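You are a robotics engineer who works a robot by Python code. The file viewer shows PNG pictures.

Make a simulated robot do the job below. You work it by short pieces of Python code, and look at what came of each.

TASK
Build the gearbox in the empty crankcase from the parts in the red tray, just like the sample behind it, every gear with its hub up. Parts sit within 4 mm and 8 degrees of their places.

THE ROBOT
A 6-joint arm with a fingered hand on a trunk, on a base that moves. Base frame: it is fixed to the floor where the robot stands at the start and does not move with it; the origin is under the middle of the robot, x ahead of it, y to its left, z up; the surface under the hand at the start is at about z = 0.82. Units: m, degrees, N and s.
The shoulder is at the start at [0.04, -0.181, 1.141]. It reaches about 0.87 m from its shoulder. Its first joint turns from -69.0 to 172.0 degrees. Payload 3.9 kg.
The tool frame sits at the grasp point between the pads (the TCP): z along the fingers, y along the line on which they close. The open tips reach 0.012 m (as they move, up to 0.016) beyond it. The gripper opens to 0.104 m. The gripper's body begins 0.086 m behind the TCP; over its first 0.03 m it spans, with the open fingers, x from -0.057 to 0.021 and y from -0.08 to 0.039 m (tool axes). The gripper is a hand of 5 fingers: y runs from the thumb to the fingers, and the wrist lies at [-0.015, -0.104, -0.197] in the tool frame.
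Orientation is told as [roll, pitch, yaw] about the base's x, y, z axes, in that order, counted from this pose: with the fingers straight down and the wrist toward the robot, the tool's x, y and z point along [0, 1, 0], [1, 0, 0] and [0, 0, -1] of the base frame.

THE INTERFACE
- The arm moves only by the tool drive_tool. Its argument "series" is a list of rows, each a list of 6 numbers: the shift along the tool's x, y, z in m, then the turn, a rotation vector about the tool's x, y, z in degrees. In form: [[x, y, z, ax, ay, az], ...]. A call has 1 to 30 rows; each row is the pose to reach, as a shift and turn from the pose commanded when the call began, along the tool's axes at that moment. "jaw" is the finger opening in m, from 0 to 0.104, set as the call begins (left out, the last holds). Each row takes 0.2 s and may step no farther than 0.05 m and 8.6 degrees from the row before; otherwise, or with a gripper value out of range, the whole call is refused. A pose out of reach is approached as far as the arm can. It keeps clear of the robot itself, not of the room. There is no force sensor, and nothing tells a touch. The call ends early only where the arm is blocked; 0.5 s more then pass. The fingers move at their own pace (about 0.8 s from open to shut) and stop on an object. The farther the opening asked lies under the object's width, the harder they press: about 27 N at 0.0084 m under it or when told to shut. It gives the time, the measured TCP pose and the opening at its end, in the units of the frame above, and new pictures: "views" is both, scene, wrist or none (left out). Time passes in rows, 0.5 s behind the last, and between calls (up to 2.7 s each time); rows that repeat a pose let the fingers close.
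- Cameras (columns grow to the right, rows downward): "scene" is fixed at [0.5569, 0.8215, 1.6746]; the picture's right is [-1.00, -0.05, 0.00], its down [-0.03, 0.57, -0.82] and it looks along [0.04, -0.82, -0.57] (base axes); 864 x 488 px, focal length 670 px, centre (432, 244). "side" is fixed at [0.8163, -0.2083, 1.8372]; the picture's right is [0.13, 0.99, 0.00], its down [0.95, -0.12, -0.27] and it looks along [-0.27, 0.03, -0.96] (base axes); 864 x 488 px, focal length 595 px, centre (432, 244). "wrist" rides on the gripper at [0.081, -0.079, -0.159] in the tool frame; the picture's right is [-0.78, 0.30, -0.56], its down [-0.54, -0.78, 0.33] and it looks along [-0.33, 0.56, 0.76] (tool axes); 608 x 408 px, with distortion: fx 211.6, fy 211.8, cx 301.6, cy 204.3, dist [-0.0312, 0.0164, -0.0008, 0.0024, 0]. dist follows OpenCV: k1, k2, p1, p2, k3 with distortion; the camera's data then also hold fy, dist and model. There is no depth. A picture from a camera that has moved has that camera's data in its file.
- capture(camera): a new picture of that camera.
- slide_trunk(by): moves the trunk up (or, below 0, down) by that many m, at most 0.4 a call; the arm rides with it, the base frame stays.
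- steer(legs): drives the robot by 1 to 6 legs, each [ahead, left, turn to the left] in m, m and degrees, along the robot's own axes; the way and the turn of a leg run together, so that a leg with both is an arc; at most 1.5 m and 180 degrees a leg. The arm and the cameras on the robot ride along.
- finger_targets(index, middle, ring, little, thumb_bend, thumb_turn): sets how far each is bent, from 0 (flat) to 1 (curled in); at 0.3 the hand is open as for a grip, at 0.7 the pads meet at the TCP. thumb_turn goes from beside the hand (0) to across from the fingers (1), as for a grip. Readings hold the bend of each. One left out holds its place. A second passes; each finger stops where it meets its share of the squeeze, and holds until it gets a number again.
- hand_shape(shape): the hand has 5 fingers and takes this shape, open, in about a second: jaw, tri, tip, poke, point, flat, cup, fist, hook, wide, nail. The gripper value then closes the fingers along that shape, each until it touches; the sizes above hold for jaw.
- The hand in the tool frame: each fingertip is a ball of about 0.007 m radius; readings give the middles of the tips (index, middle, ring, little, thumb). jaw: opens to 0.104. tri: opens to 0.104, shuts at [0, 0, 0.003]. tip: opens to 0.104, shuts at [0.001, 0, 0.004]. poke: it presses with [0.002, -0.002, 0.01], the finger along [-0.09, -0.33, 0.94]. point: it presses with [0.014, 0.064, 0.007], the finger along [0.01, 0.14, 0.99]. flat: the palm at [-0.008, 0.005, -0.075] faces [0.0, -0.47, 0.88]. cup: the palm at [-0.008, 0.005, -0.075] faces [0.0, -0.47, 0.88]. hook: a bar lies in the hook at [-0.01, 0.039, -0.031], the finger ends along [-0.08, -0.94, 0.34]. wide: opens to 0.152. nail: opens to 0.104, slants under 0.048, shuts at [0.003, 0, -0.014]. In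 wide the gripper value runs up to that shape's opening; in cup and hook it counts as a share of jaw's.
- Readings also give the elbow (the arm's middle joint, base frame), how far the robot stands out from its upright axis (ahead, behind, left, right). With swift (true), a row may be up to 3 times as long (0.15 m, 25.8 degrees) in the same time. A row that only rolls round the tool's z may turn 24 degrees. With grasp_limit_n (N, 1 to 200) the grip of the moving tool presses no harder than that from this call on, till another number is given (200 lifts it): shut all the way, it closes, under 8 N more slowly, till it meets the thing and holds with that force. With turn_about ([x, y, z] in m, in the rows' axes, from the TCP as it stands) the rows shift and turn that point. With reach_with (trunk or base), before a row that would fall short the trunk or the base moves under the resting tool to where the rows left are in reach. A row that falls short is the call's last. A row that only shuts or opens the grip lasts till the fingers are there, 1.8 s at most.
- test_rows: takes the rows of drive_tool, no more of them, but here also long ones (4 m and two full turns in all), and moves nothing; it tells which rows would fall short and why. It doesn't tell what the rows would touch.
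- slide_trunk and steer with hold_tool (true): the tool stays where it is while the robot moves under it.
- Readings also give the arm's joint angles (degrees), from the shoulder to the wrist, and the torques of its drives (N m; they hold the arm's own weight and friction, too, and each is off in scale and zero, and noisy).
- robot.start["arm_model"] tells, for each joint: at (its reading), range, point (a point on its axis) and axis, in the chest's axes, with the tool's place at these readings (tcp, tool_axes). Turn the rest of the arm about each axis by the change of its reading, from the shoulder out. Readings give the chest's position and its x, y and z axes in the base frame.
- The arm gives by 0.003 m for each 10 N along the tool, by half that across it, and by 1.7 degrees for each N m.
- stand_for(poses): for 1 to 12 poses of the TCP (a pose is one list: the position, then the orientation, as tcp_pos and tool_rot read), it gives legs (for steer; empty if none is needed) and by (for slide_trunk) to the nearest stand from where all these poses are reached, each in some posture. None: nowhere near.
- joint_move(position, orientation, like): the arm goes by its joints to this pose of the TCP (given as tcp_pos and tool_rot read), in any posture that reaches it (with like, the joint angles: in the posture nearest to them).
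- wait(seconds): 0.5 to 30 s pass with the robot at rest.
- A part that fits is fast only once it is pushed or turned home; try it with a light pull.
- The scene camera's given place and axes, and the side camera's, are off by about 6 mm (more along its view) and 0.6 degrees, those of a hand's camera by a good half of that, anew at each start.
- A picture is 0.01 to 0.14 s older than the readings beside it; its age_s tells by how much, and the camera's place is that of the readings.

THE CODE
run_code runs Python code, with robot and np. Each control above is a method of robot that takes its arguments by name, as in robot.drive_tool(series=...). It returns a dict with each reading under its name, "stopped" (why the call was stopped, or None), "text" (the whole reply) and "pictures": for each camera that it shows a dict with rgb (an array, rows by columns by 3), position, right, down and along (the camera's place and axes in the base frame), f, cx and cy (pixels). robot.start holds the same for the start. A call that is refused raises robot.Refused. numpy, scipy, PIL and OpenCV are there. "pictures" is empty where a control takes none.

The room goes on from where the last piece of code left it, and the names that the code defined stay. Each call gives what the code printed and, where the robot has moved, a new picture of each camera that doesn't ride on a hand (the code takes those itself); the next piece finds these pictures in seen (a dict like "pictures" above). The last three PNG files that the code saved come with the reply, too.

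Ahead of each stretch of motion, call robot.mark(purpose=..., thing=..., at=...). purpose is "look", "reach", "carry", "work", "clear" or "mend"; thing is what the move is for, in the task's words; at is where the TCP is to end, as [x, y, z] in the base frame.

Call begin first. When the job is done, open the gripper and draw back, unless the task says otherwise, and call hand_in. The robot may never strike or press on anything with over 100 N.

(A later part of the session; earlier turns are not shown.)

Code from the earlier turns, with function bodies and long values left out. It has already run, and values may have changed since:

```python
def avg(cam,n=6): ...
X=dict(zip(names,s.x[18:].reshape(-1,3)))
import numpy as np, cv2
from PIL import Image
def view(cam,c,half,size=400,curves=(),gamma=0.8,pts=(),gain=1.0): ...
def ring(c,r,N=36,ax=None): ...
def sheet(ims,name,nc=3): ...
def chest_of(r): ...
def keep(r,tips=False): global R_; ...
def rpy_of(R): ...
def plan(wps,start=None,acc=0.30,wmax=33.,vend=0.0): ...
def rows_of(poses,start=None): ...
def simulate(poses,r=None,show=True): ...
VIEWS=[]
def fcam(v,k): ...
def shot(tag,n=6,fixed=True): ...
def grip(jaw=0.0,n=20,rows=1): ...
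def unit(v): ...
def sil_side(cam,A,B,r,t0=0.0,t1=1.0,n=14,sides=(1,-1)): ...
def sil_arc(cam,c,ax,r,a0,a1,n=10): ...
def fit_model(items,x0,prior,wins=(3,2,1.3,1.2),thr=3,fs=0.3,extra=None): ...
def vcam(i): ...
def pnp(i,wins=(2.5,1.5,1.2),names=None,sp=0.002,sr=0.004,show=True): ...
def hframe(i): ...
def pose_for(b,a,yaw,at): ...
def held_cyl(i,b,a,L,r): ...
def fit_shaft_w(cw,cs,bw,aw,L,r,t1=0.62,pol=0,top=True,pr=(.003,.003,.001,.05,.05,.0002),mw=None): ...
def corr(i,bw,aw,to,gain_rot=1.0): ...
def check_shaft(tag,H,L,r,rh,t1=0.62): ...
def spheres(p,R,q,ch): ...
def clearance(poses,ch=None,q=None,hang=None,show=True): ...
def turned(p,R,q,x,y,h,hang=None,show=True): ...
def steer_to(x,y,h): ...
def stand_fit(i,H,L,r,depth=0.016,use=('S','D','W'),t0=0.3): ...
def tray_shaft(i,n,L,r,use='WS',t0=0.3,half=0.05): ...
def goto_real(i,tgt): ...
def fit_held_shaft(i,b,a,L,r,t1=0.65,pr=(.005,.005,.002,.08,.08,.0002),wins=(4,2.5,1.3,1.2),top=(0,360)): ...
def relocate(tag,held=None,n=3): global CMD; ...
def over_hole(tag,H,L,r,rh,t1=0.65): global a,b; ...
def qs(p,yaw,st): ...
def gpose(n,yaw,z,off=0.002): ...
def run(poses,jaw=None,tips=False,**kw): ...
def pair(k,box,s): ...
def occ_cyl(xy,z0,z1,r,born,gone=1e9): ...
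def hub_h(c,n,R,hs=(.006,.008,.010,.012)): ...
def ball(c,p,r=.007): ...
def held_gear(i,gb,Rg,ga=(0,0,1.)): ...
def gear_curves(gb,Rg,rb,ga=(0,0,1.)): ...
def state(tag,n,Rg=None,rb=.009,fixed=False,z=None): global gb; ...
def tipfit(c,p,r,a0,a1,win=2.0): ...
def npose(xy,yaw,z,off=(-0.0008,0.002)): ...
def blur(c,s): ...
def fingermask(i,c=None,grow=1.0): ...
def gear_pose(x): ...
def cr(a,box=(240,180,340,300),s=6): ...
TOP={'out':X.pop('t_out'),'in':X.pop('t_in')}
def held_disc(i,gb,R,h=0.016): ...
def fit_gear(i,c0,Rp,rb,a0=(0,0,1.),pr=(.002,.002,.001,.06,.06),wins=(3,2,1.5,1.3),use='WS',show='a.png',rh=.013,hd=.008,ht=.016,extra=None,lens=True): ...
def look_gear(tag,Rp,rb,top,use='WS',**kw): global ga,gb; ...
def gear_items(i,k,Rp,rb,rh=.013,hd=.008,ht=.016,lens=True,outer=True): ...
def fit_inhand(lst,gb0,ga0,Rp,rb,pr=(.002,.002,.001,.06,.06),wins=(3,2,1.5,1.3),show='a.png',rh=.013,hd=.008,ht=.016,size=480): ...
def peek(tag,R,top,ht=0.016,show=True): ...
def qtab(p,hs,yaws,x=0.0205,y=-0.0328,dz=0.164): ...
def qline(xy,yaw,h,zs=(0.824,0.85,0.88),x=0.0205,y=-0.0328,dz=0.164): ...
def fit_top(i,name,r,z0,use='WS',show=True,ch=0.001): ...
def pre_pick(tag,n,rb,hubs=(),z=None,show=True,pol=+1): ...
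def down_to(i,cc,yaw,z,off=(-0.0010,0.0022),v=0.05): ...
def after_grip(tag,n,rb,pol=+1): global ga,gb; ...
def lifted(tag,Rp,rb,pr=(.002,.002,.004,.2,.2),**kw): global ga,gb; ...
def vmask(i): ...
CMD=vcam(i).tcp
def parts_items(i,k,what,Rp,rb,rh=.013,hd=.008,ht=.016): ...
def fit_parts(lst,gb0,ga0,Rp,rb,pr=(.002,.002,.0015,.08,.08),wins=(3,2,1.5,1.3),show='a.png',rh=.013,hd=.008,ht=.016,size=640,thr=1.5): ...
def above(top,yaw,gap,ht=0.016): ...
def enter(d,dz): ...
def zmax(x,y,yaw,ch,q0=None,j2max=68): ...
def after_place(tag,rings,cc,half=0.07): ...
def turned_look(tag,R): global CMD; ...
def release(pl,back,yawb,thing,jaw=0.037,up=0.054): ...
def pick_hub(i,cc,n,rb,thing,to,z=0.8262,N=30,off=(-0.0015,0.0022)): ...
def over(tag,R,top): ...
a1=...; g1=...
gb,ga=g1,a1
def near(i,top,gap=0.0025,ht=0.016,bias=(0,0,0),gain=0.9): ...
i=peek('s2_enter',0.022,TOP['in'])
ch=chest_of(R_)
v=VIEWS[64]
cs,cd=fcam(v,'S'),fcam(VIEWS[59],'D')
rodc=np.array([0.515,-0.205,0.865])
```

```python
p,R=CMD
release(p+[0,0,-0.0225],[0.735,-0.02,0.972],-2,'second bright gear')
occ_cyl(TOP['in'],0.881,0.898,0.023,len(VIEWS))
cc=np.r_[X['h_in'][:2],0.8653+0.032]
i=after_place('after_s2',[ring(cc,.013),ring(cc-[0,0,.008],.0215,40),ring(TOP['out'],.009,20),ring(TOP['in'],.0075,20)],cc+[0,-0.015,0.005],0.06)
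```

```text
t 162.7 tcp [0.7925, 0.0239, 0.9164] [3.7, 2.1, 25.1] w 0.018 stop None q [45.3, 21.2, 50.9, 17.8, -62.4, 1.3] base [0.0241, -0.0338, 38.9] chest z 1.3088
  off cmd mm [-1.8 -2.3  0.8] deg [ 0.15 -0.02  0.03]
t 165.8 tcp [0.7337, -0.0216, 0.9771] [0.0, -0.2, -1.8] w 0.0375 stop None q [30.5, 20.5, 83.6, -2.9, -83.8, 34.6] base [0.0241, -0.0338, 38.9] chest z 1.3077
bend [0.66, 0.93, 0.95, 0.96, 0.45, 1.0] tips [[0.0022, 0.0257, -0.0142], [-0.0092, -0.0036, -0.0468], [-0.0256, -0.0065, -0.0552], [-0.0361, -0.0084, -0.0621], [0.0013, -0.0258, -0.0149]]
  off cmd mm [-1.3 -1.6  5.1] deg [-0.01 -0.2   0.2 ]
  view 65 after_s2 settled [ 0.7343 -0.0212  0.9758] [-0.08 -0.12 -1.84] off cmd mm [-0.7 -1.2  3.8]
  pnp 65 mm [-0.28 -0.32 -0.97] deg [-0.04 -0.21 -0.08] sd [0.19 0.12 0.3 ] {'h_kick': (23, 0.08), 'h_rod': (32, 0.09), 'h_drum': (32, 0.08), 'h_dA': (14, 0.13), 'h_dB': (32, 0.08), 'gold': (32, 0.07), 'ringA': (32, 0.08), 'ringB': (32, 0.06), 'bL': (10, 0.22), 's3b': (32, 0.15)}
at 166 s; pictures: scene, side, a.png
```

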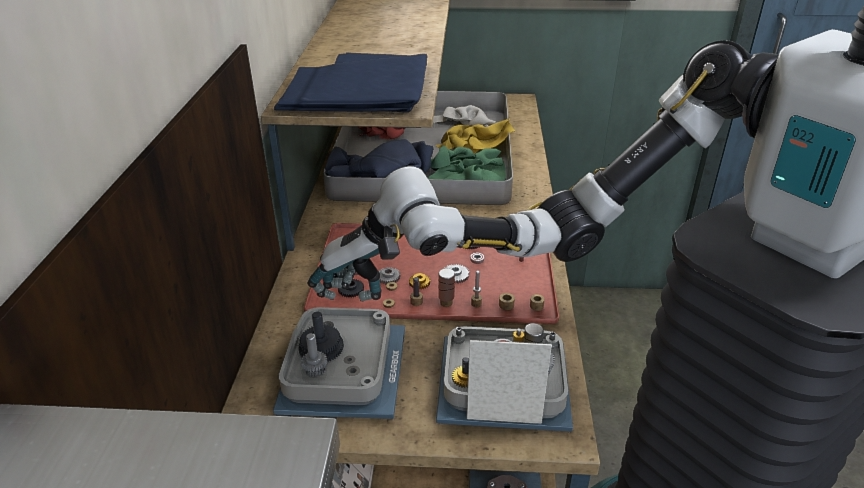

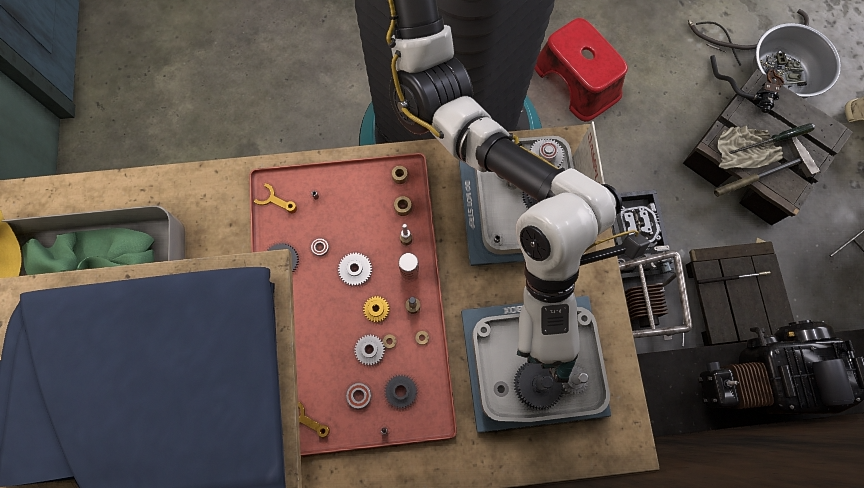

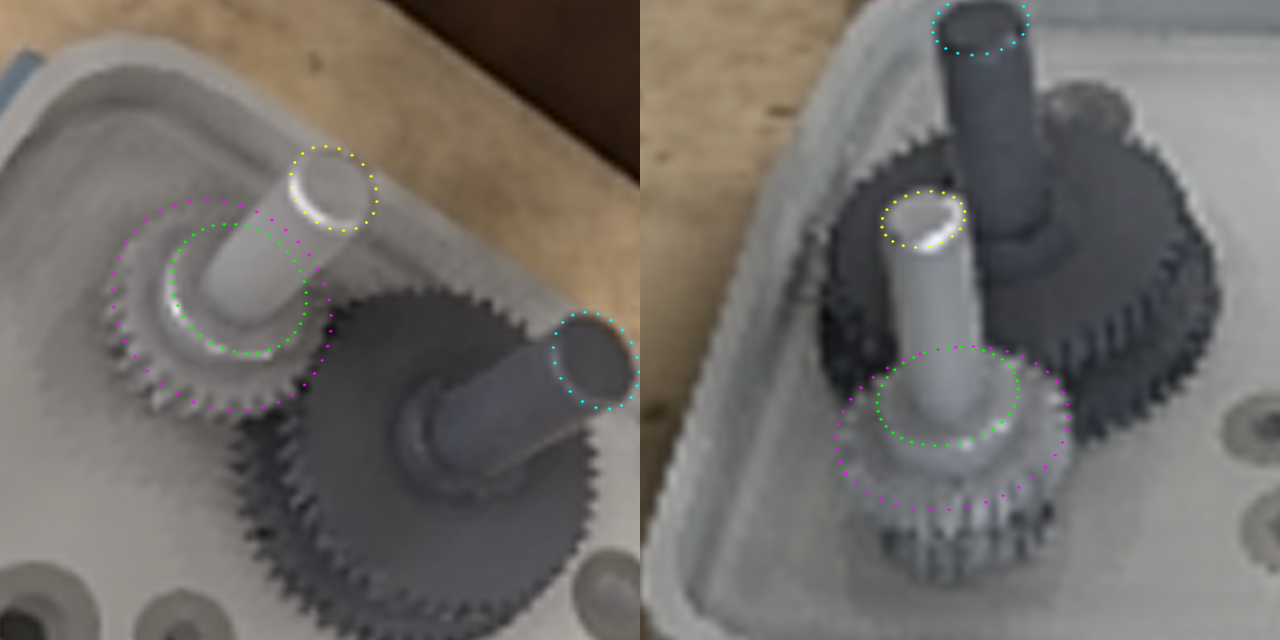

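```python
CMD=(CMD[0]+[-0.001,-0.001,0.002],CMD[1])
def rod_model(x):  # top centre, axis
    return np.array(x[:3]),unit([x[3],x[4],1.0])
def rod_items(c,m,sg,L1=0.040,r=0.004,rc=0.008,hc=0.003,L=0.080,t0=0.003,t1=0.036,low=(0.046,0.056),top=True,bottom=False,collar=True):
    G=lambda x,d:(rod_model(x)[0]-d*rod_model(x)[1]); A=lambda x:rod_model(x)[1]; it=[]
    it.append((c,m,lambda x,c:sil_side(c,G(x,t0),G(x,t1),r+x[5],n=12),0,None,sg))
    if low: it.append((c,m,lambda x,c:sil_side(c,G(x,low[0]),G(x,low[1]),r+x[5],n=8),0,None,sg))
    if top: it.append((c,m,lambda x,c:sil_arc(c,G(x,0.0005),A(x),r+x[5],110,250,7),0,None,sg))
    if bottom: it.append((c,m,lambda x,c:sil_arc(c,G(x,L+x[8]-0.0005),A(x),r+x[5],-60,60,7),0,None,sg))
    if collar:
        it.append((c,m,lambda x,c:sil_arc(c,G(x,L1+x[7]),A(x),rc+x[6],90,140,5),0,None,sg)); it.append((c,m,lambda x,c:sil_arc(c,G(x,L1+x[7]),A(x),rc+x[6],220,270,5),0,None,sg))
        it.append((c,m,lambda x,c:sil_arc(c,G(x,L1+x[7]+hc),A(x),rc+x[6],-85,85,12),0,None,sg))
    return it
def rod_curves(x,c,L=0.08):
    t,a=rod_model(x); return [ring(t,0.004+x[5],12,a),ring(t-(0.04+x[7])*a,0.008+x[6],20,a),ring(t-(L+x[8])*a,0.004+x[5],12,a),sil_side(c,t,t-L*a,0.004+x[5],n=20)[0]]
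cams=[(vcam(52),0.25),(fcam(VIEWS[65],'S'),0.35),(fcam(VIEWS[65],'D'),0.4)]
it=sum([rod_items(c,None,sg) for c,sg in cams],[])
x,sd,st,E=fit_model(it,[0.515,-0.2045,0.902,0,0,0,0,0,0],[.003,.003,.003,.03,.03,.0005,.001,.003,.001],wins=(4,3,2,1.3,1.2),thr=3)
print(np.round(x,4),np.round(sd*1000,2),st); xr=x
n=len(it)//3
sheet([view(c,rod_model(x)[0]-[0,0,.035],0.05,600,rod_curves(x,c),gain=1.2,pts=np.vstack(E[n*j:n*j+n])) for j,(c,sg) in enumerate(cams)],'a.png',3)
```

```text
[ 0.5146 -0.2047  0.8999  0.0059  0.0029 -0.0001 -0.0007 -0.0047  0.    ] [0.19 0.08 0.19 5.28 2.28 0.03 0.05 0.23 1.  ] [(24, 0.32), (13, 0.51), (6, 0.54), (5, 0.5), (5, 0.66), (11, 0.46), (24, 0.22), (16, 0.21), (7, 0.38), (4, 0.26), (3, 0.23), (12, 0.4), (22, 0.54), (8, 0.75), (7, 0.52), (5, 0.19), (2, 0.68), (12, 0.26)]
at 166 s; pictures: a.png
```

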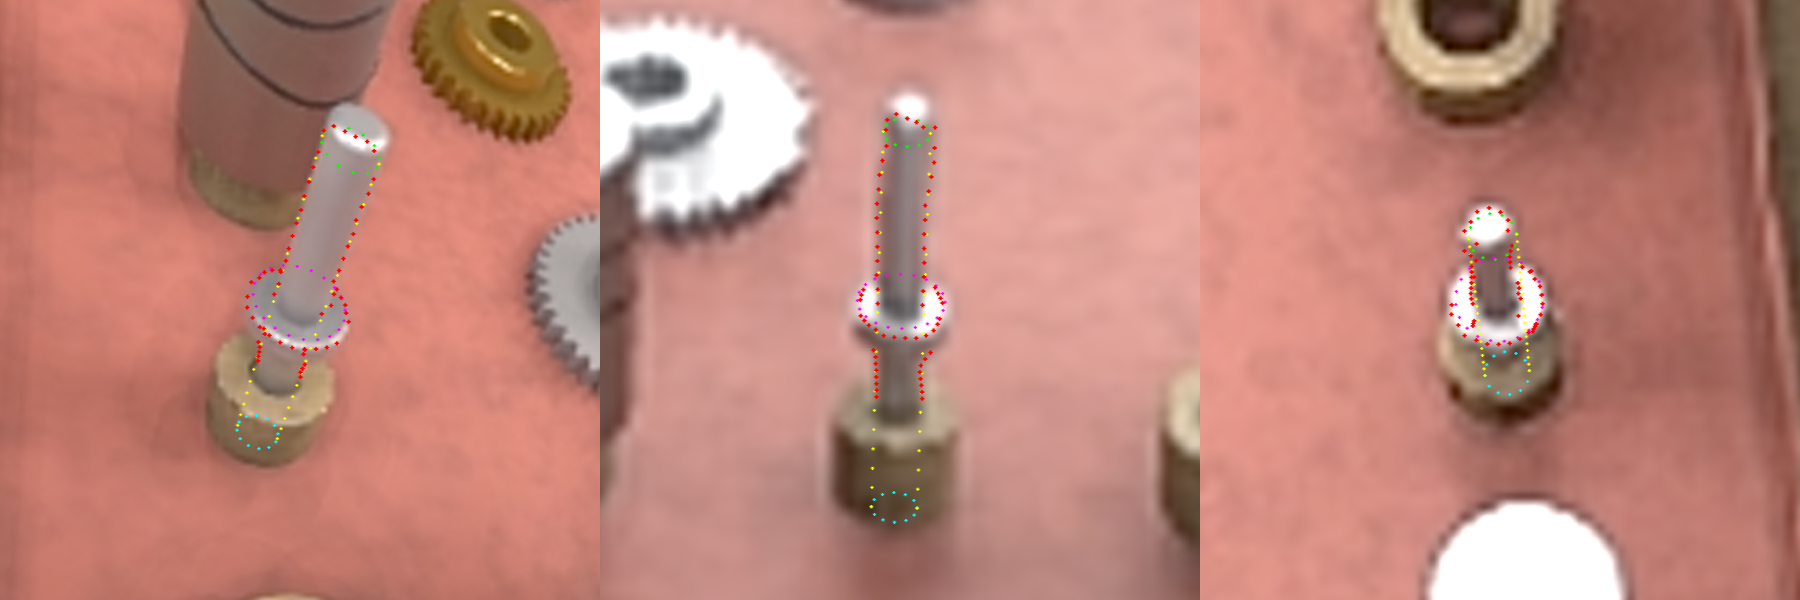

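```python
x,sd,st,E=fit_model(it,[0.5146,-0.2047,0.9045,0,0,0,-0.0003,0,0],[.003,.003,.002,.03,.03,.0005,.001,.002,.001],wins=(2,1.3,1.2),thr=3)
print(np.round(x,4),np.round(sd*1000,2),st); xr=x
sheet([view(c,rod_model(x)[0]-[0,0,.035],0.05,600,rod_curves(x,c),gain=1.2,pts=np.vstack(E[n*j:n*j+n])) for j,(c,sg) in enumerate(cams)],'a.png',3)
yaw=-36
g=npose(xr[:2],yaw,0.926,off=(0,0.001))
P=plan([([0.60,-0.135,0.962],-26,0.18,0.06),(g+[0,0,0.012],yaw,0.12,0.010),(g,yaw,0.04)],acc=0.3)
clearance(P); simulate(P); t=robot.test_rows(series=rows_of(P[:28]+[(g-[0,0,0.045],P[-1][1])])); print(t['text'][:300])
print(np.round([np.r_[a,rpy_of(b)[2]] for a,b in P],3))
```

```text
[ 0.5149 -0.2049  0.9044  0.0136 -0.0027 -0.0002 -0.0007 -0.0001  0.    ] [0.18 0.07 0.17 5.06 2.29 0.03 0.05 0.22 1.  ] [(23, 0.21), (8, 0.64), (7, 0.13), (4, 0.2), (5, 0.65), (11, 0.46), (24, 0.3), (14, 0.38), (5, 0.15), (4, 0.24), (3, 0.23), (12, 0.41), (21, 0.51), (11, 0.52), (7, 0.17), (5, 0.18), (3, 0.62), (12, 0.25)]
rows 13 err 0.0 qmin [ -32.   21.   84.   -3. -103.   36.] qmax [ 29.  58. 133.  11. -84. 109.] qend [-31.  53. 131.   8. -98. 105.] near {}
rows 13 err 0.0 qmin [ -32.   21.   84.   -3. -103.   36.] qmax [ 29.  58. 133.  11. -84. 109.] step 11.0 elbow zmin 1.025
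every row is in reach
fingertips at the last pose, as now bent (base frame): [[0.536, -0.22, 0.895], [0.505, -0.211, 0.928], [0.494, -0.222, 0.936], [0.486, -0.23, 0.943], [0.493, -0.189, 0.896]]
[[  0.729  -0.026   0.974  -2.974]
 [  0.715  -0.037   0.972  -5.369]
 [  0.694  -0.055   0.97   -9.196]
 [  0.668  -0.077   0.968 -13.778]
 [  0.643  -0.099   0.966 -18.355]
 [  0.619  -0.119   0.963 -22.445]
 [  0.597  -0.138   0.959 -25.817]
 [  0.577  -0.154   0.955 -28.577]
 [  0.559  -0.169   0.95  -30.821]
 [  0.542  -0.183   0.946 -32.798]
 [  0.525  -0.197   0.941 -34.771]
 [  0.515  -0.205   0.933 -35.944]
 [  0.514  -0.206   0.926 -36.   ]]
at 166 s; pictures: scene, side, a.png
```

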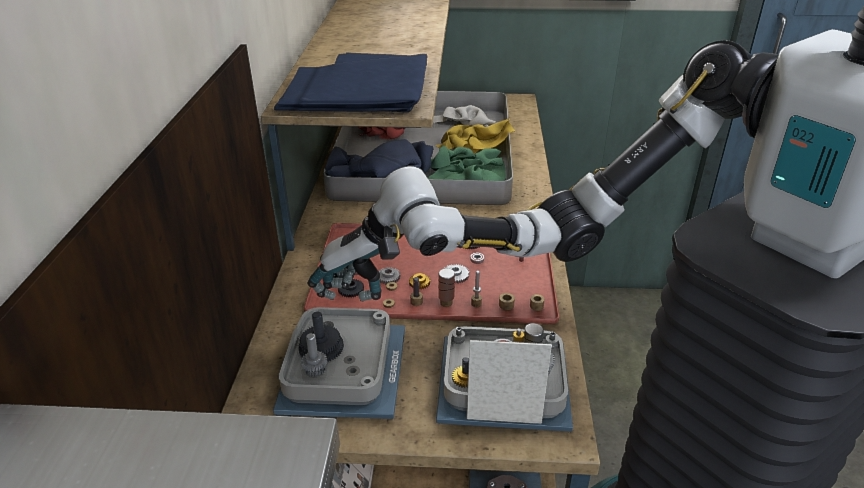

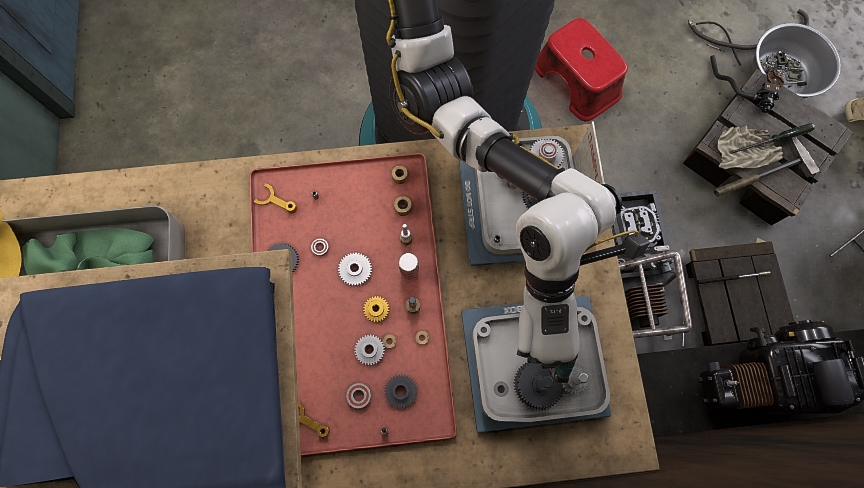

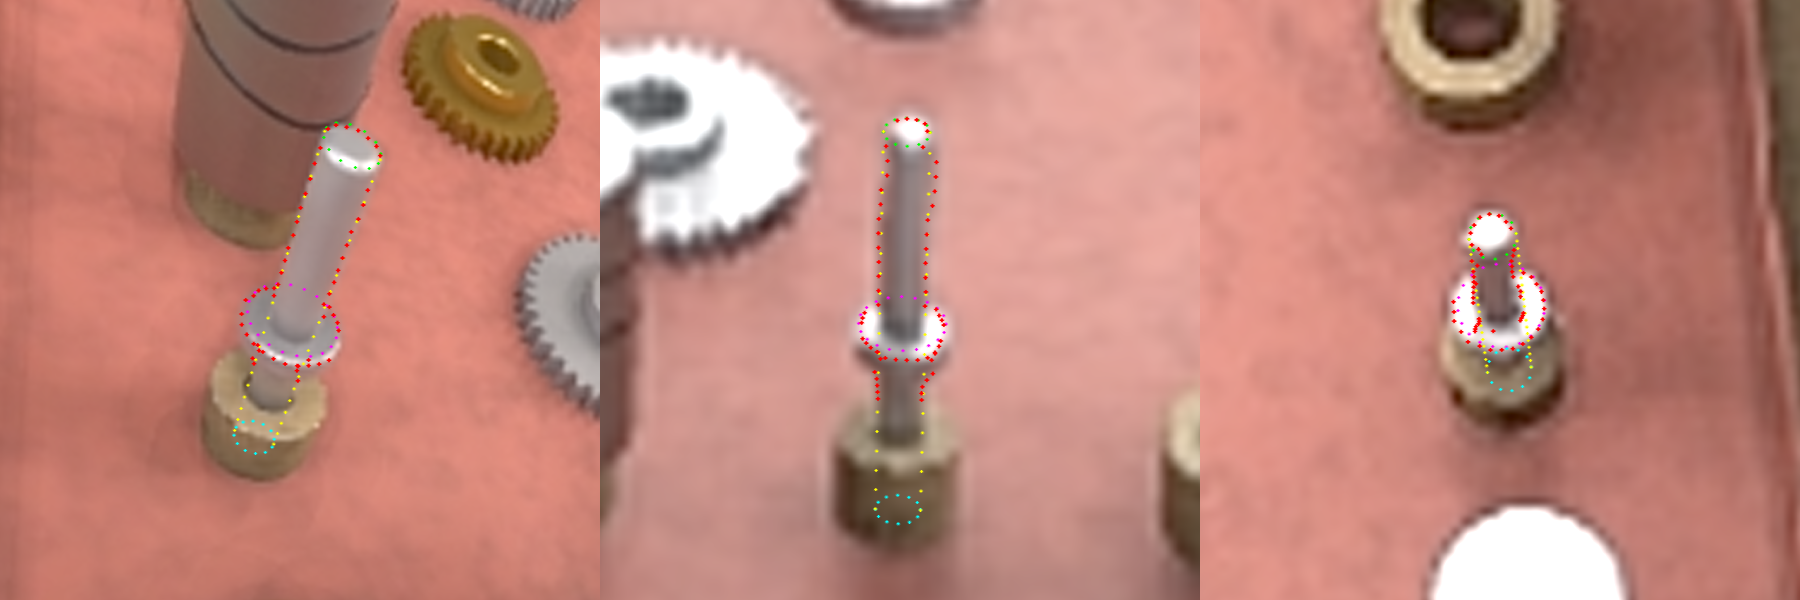

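```python
robot.mark(purpose='reach',thing='selector rod',at=[0.514,-0.206,0.886])
keep(robot.hand_shape(shape='tip'),True)
run(P,jaw=0.026,tips=True)
v=shot('pre_rod',8); i=len(VIEWS)-1; pnp(i); pt,RH=hframe(i); print(pt,pt-CMD[0])
Image.fromarray(np.clip(v['W']['fl'],0,255).astype(np.uint8)).resize((1216,816),Image.LANCZOS).save('b.png')
c=vcam(i); cs=fcam(v,'S'); tp=v['tips']@c.tcp[1].T+pt
sheet([view(k,pt+[0,0,-0.015],0.07,700,rod_curves(xr,k)+[ball(k,tp[0]),ball(k,tp[4])],gain=1.2) for k in (c,cs)],'a.png',2)
```

```text
t 166.7 tcp [0.7339, -0.0218, 0.9768] [0.0, -0.2, -1.9] w 0.092 stop None q [30.5, 20.6, 83.6, -2.7, -83.7, 34.6] base [0.0241, -0.0338, 38.9] chest z 1.3077
bend [0.32, 0.93, 0.95, 0.96, 0.37, 0.99] tips [[-0.0004, 0.0576, 0.0029], [-0.0092, -0.0036, -0.0468], [-0.0256, -0.0065, -0.0552], [-0.0361, -0.0084, -0.0621], [0.0003, -0.0582, 0.0015]]
t 170.0 tcp [0.5122, -0.2086, 0.9279] [0.1, 0.2, -35.7] w 0.0262 stop None q [-31.5, 54.4, 132.5, 8.3, -98.1, 106.5] base [0.0241, -0.0338, 38.9] chest z 1.3091
bend [0.6, 0.93, 0.95, 0.96, 0.6, 1.0] tips [[0.0005, 0.0189, 0.0042], [-0.0097, -0.0045, -0.0484], [-0.0256, -0.0065, -0.0552], [-0.0371, -0.0078, -0.0616], [-0.0004, -0.0206, 0.0029]]
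  off cmd mm [-2.1 -2.9  1.9] deg [0.2 0.1 0.3]
  view 66 pre_rod settled [ 0.5129 -0.2071  0.9271] [  0.2    0.2  -35.77] off cmd mm [-1.4 -1.4  1.1]
  pnp 66 mm [-0.66  0.21 -0.79] deg [-0.08 -0.03 -0.05] sd [0.14 0.2  0.26] {'h_kick': (32, 0.08), 'h_dA': (32, 0.07), 'd4': (32, 0.14), 'gold': (32, 0.08), 'ringA': (32, 0.1), 'ringB': (32, 0.13), 'bL': (32, 0.13), 'fk2': (29, 0.15), 's3b': (31, 0.2)}
[ 0.5122 -0.2069  0.9263] [-0.0021 -0.0012  0.0003]
at 170 s; pictures: scene, side, b.png, a.png
```

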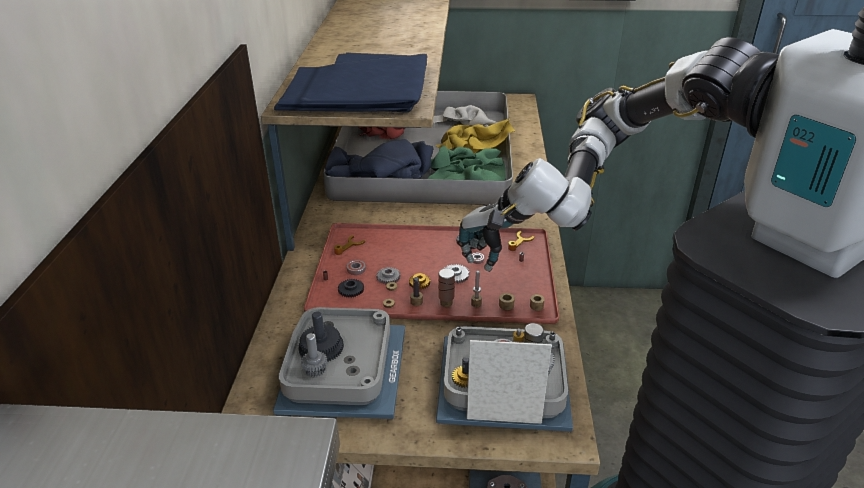

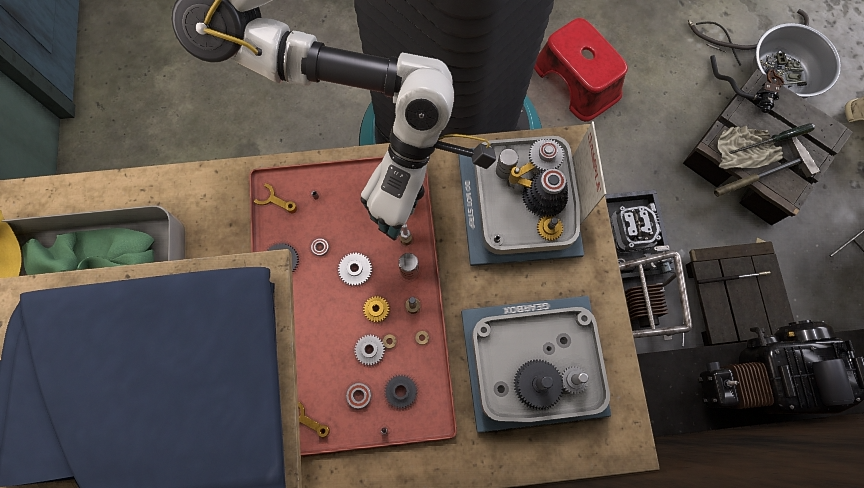

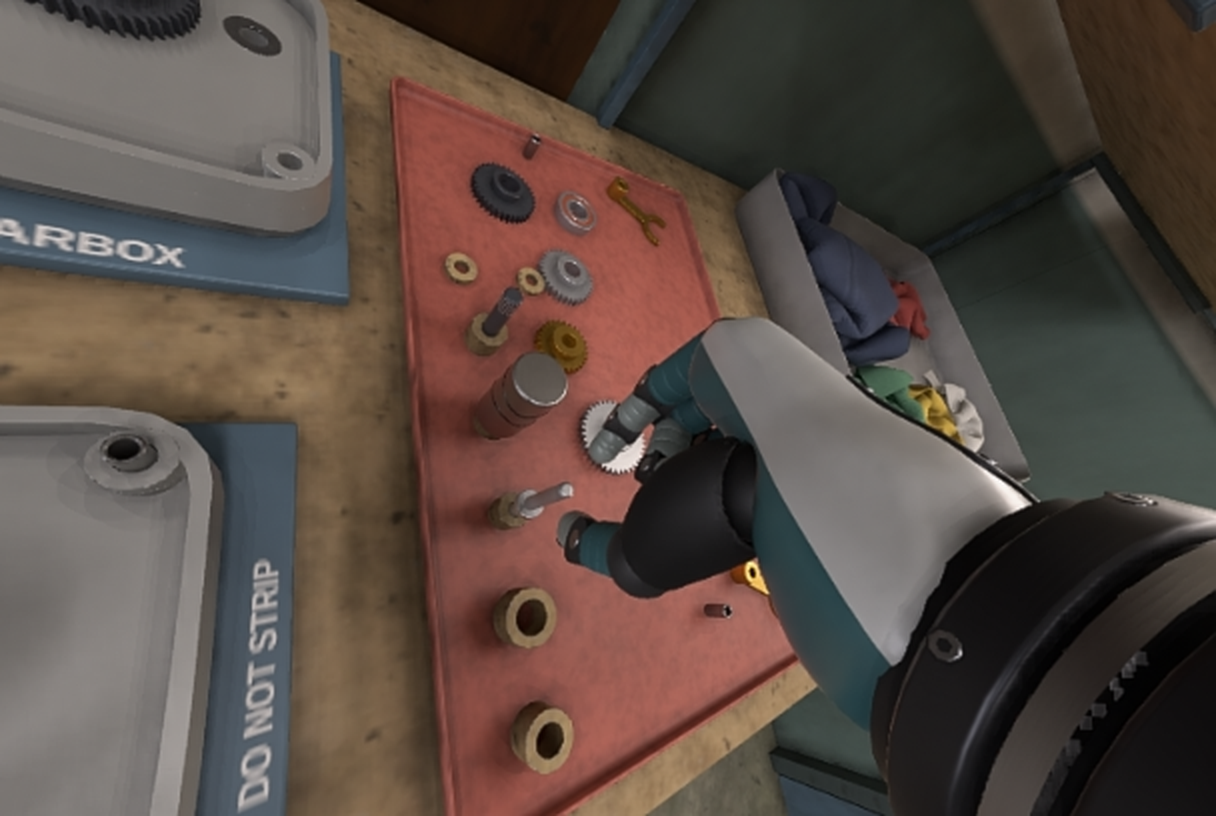

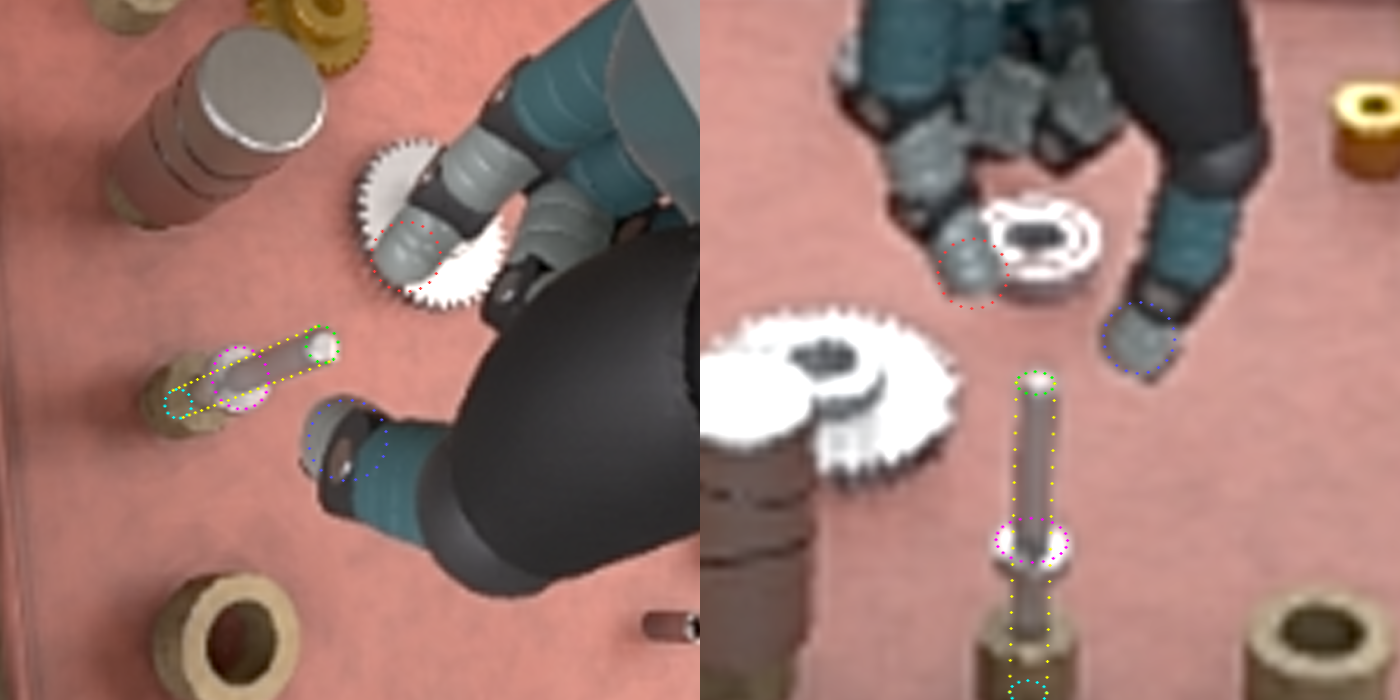

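```python
rodxy=np.array([0.5147,-0.2048,0.9044])
run(down_to(i,rodxy,yaw,0.892,off=(-0.0003,0.0006),v=0.06))
grip(0.0,10,rows=2)
v=shot('grip_rod',8); i=len(VIEWS)-1; pnp(i,show=False); pt,RH=hframe(i); print(pt,pt-CMD[0],'rod in hand',RH.T@(rodxy-pt))
c=vcam(i); cs=fcam(v,'S'); tp=v['tips']@c.tcp[1].T+pt
sheet([view(k,pt+[0,0,-0.015],0.05,700,rod_curves(xr,k)+[ball(k,tp[0]),ball(k,tp[4])],gain=1.2) for k in (c,cs)],'a.png',2)
```

```text
t 171.6 tcp [0.5169, -0.2036, 0.892] [0.1, 0.2, -35.7] w 0.0262 stop None q [-25.1, 38.8, 125.0, -2.5, -95.7, 92.8] base [0.0241, -0.0338, 38.9] chest z 1.3091
  off cmd mm [0.2 0.7 0.3] deg [0.2 0.1 0.3]
t 173.3 tcp [0.5166, -0.2019, 0.8923] [0.1, 0.2, -35.7] w 0.0 stop None q [-25.0, 38.8, 124.9, -2.6, -95.6, 92.8] base [0.0241, -0.0337, 38.9] chest z 1.309
bend [0.71, 0.96, 0.97, 0.98, 0.7, 1.0] tips [[0.0024, 0.0051, 0.0027], [-0.0092, -0.004, -0.0507], [-0.0247, -0.0065, -0.0594], [-0.0361, -0.0085, -0.0658], [0.0012, -0.0036, 0.0019]]
  view 67 grip_rod settled [ 0.5168 -0.2029  0.8901] [  0.21   0.08 -35.76] off cmd mm [ 0.1  1.4 -1.6]
[ 0.5166 -0.2018  0.8908] [-0.0001  0.0025 -0.0009] rod in hand [ 0.0002 -0.0036  0.0136]
at 173 s; pictures: scene, side, a.png
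```

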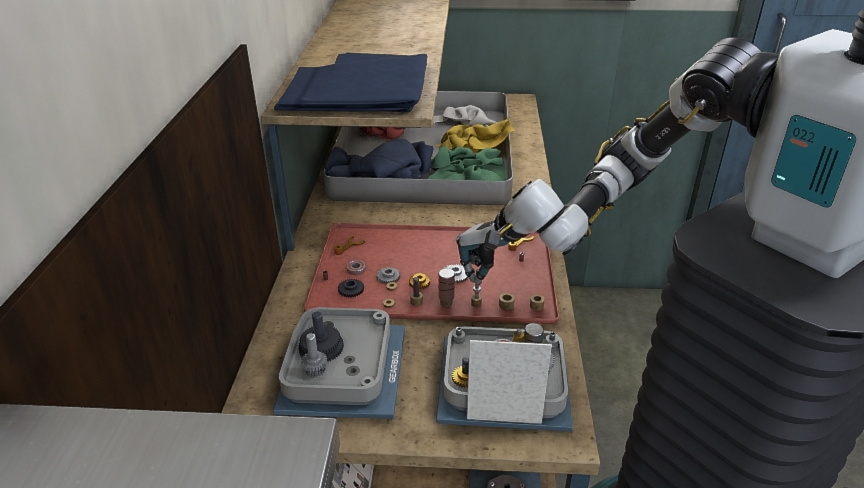

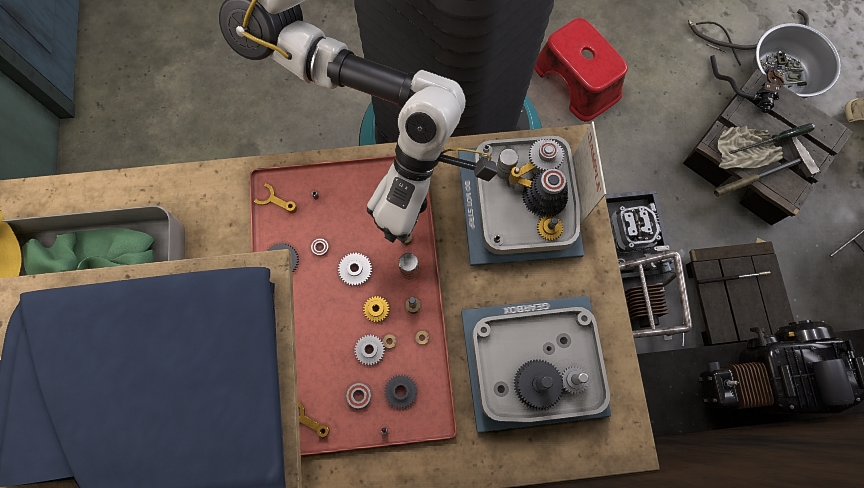

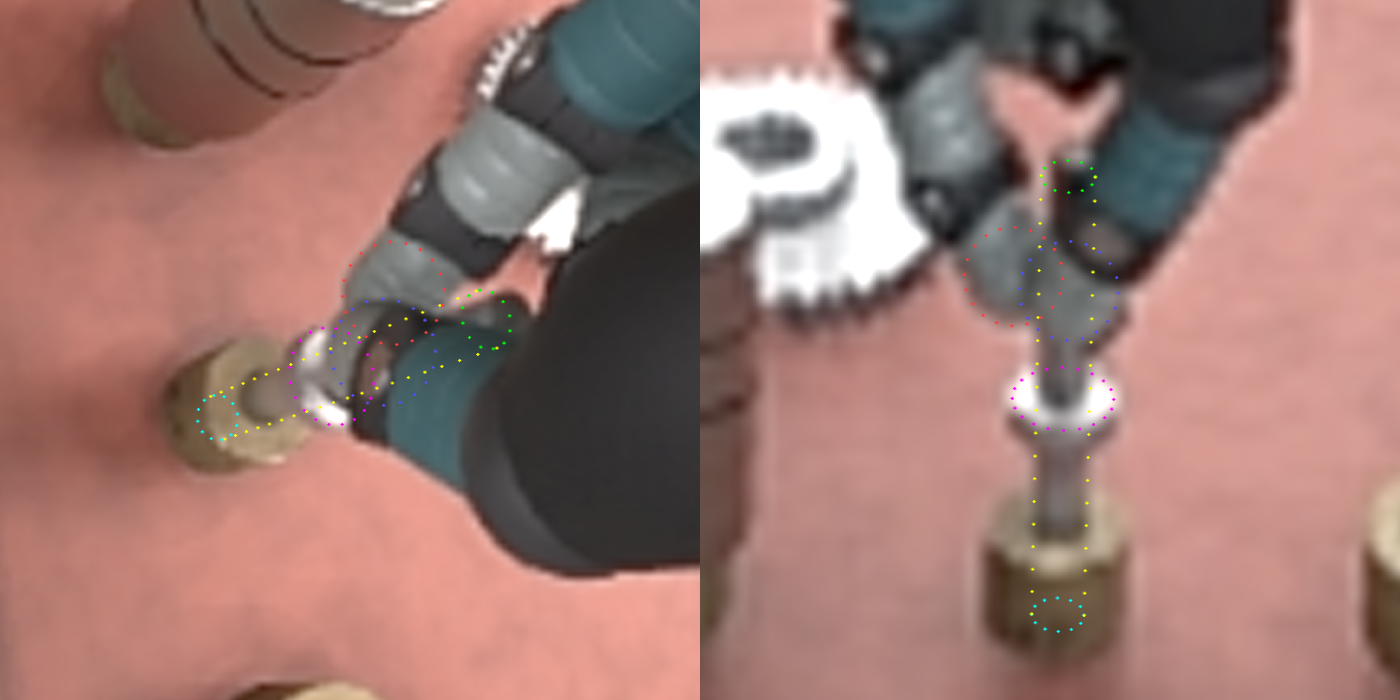

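```python
robot.mark(purpose='mend',thing='selector rod',at=[0.5145,-0.2053,0.891])
p,R=CMD; d=RH@np.array([0,-0.0032,0])
run([(p,R),(p+d*0.6,R),(p+d,R)],jaw=0.017,tips=True)
v=shot('re_rod',10); i=len(VIEWS)-1; pnp(i,show=False); pt,RH=hframe(i); print(pt,pt-CMD[0],'rod in hand',RH.T@(rodxy-pt)); v['S']=avg('scene',10)
c=vcam(i); cs=fcam(v,'S'); tp=v['tips']@c.tcp[1].T+pt
sheet([view(k,pt+[0,0,-0.008],0.035,800,rod_curves(xr,k)+[ball(k,tp[0]),ball(k,tp[4])],gain=1.2) for k in (c,cs)],'a.png',2)
```

```text
t 174.8 tcp [0.5145, -0.2048, 0.8914] [0.1, 0.1, -35.7] w 0.0166 stop None q [-26.1, 39.8, 125.2, -2.1, -95.2, 93.9] base [0.0241, -0.0338, 38.9] chest z 1.3072
bend [0.62, 0.93, 0.95, 0.96, 0.64, 1.0] tips [[0.0005, 0.0166, 0.0044], [-0.0082, -0.0036, -0.0484], [-0.0257, -0.007, -0.0558], [-0.0361, -0.0085, -0.0619], [-0.0009, -0.0166, 0.0032]]
  off cmd mm [-0.3  2.1 -0.2] deg [0.14 0.02 0.3 ]
  view 68 re_rod settled [ 0.5149 -0.2068  0.8904] [  0.17   0.21 -35.79] off cmd mm [ 0.   0.1 -1.3]
[ 0.5152 -0.2056  0.8902] [ 0.0003  0.0013 -0.0014] rod in hand [-0.0009  0.0004  0.0142]
at 175 s; pictures: scene, side, a.png
```

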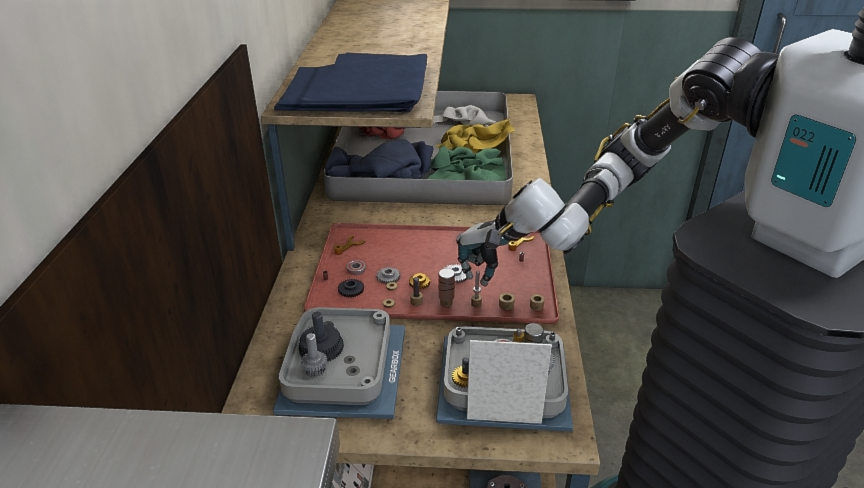

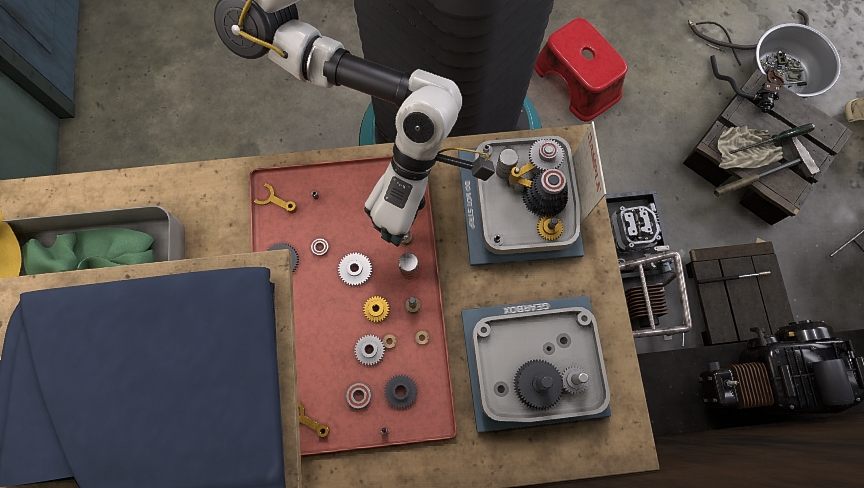

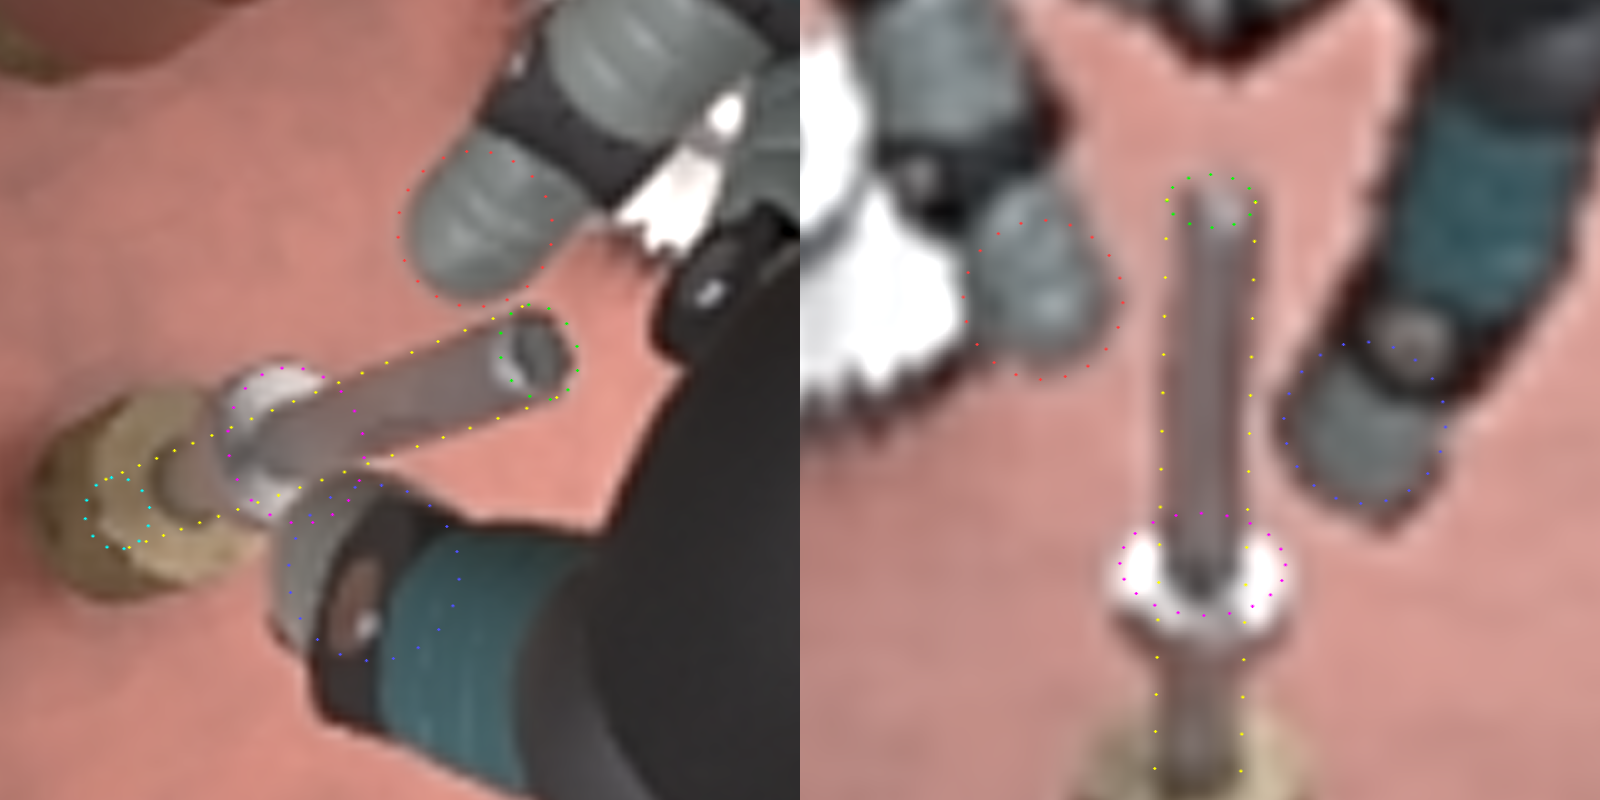

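```python
grip(0.0,5,rows=2)
v=shot('grip_rod2',10); i=len(VIEWS)-1; pnp(i,show=False); pt,RH=hframe(i); print(pt,pt-CMD[0],'rod in hand',RH.T@(rodxy-pt)); v['S']=avg('scene',10)
c=vcam(i); cs=fcam(v,'S'); tp=v['tips']@c.tcp[1].T+pt
sheet([view(k,pt+[0,0,-0.008],0.035,800,rod_curves(xr,k)+[ball(k,tp[0]),ball(k,tp[4])],gain=1.2) for k in (c,cs)],'a.png',2)
```

```text
t 176.3 tcp [0.5145, -0.2046, 0.8913] [0.1, 0.2, -35.7] w 0.0019 stop None q [-26.1, 39.7, 125.2, -2.1, -95.2, 93.9] base [0.0241, -0.0338, 38.9] chest z 1.3072
bend [0.67, 0.97, 0.99, 1.0, 0.69, 1.0] tips [[0.0012, 0.0073, 0.0042], [-0.0079, -0.0044, -0.0525], [-0.025, -0.007, -0.0606], [-0.0364, -0.0078, -0.0674], [-0.0015, -0.0103, 0.0028]]
  view 69 grip_rod2 settled [ 0.5148 -0.2065  0.8902] [  0.13   0.23 -35.78] off cmd mm [-0.1  0.4 -1.5]
[ 0.5149 -0.2053  0.8902] [ 0.      0.0016 -0.0015] rod in hand [-0.0005  0.0004  0.0142]
at 176 s; pictures: scene, side, a.png
```

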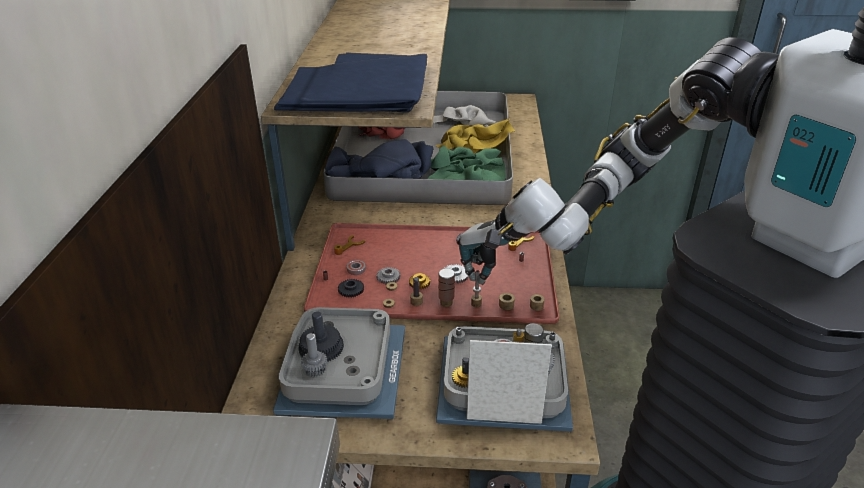

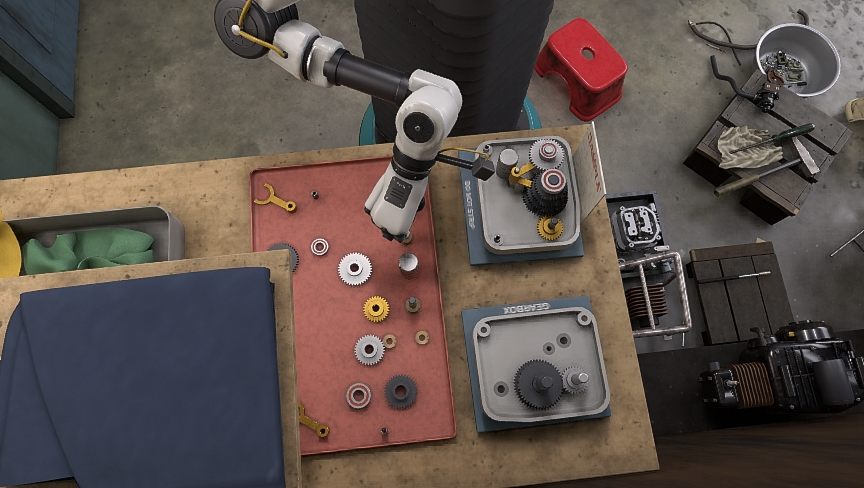

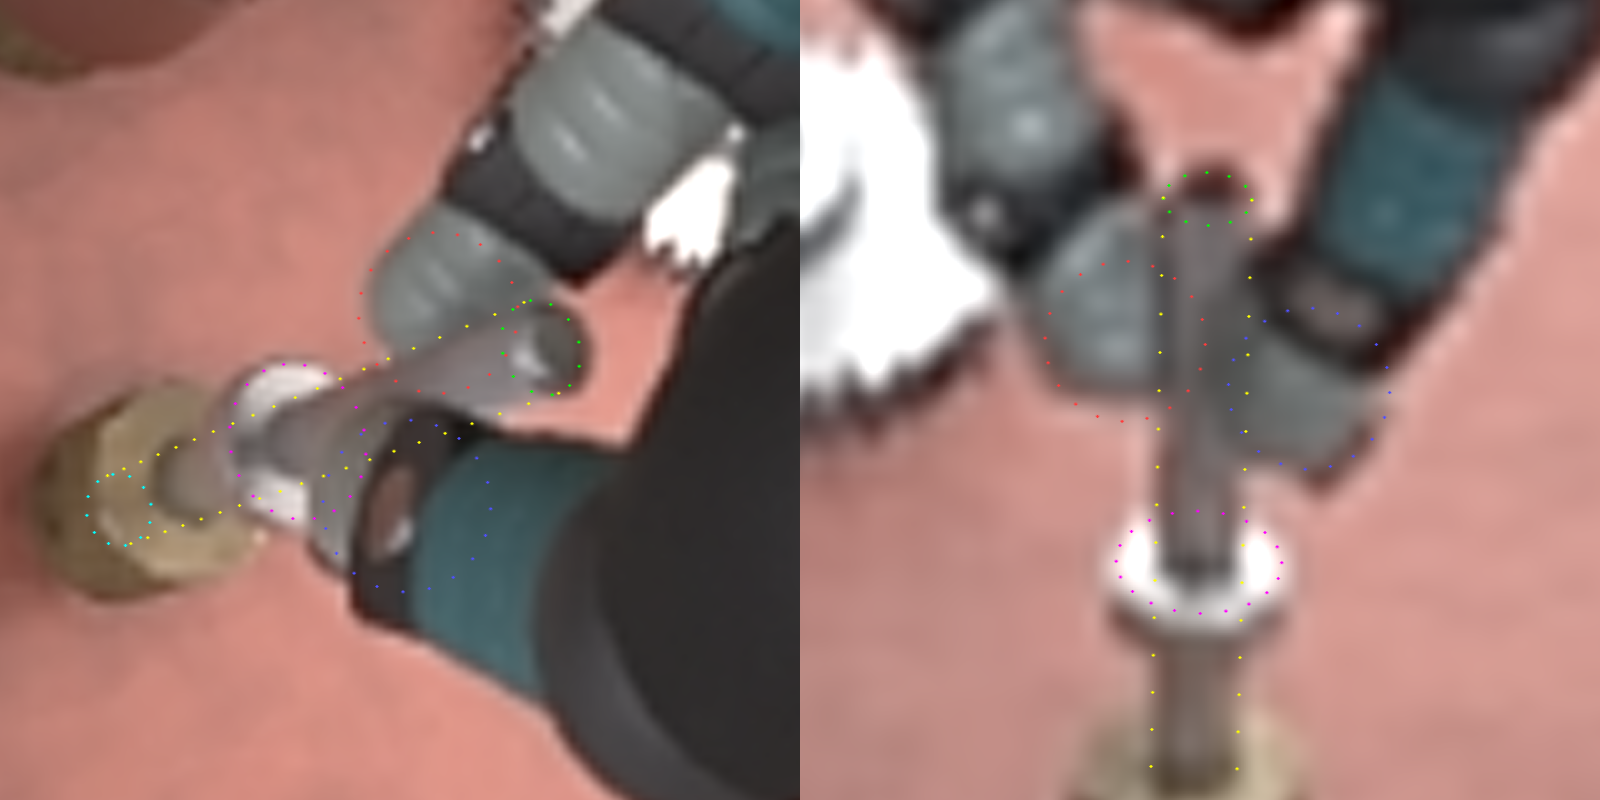

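```python
robot.mark(purpose='carry',thing='selector rod',at=[0.737,0.002,0.917])
p,R=CMD
run([(p+[0,0,dz],R) for dz in (0.004,0.009,0.013)],tips=True)
v=shot('lift_rod',10); i=len(VIEWS)-1; pnp(i,show=False); pt,RH=hframe(i); print(pt,pt-CMD[0]); v['S']=avg('scene',10)
c=vcam(i); cs=fcam(v,'S'); tp=v['tips']@c.tcp[1].T+pt; x2=xr.copy(); x2[:3]=pt+RH@[-0.0005,0.0002,0.0142]
sheet([view(k,pt+[0,0,-0.015],0.045,800,rod_curves(x2,k)+[ball(k,tp[0]),ball(k,tp[4])],gain=1.2) for k in (c,cs)],'a.png',2)
```

```text
t 177.3 tcp [0.5155, -0.205, 0.9051] [0.1, 0.2, -35.7] w 0.0 stop None q [-26.6, 43.1, 127.7, 0.6, -97.3, 96.2] base [0.0241, -0.0338, 38.9] chest z 1.3072
bend [0.67, 1.0, 1.0, 1.0, 0.7, 1.0] tips [[0.0014, 0.0085, 0.0036], [-0.0081, -0.0026, -0.0576], [-0.024, -0.0052, -0.0639], [-0.0372, -0.0061, -0.0685], [-0.0001, -0.0088, 0.0042]]
  off cmd mm [0.7 1.9 0.5] deg [0.2 0.1 0.3]
  view 70 lift_rod settled [ 0.515  -0.2051  0.9049] [  0.13   0.09 -35.86] off cmd mm [0.2 1.8 0.2]
[ 0.5155 -0.2046  0.9043] [ 0.0006  0.0023 -0.0004]
at 177 s; pictures: scene, side, a.png
```

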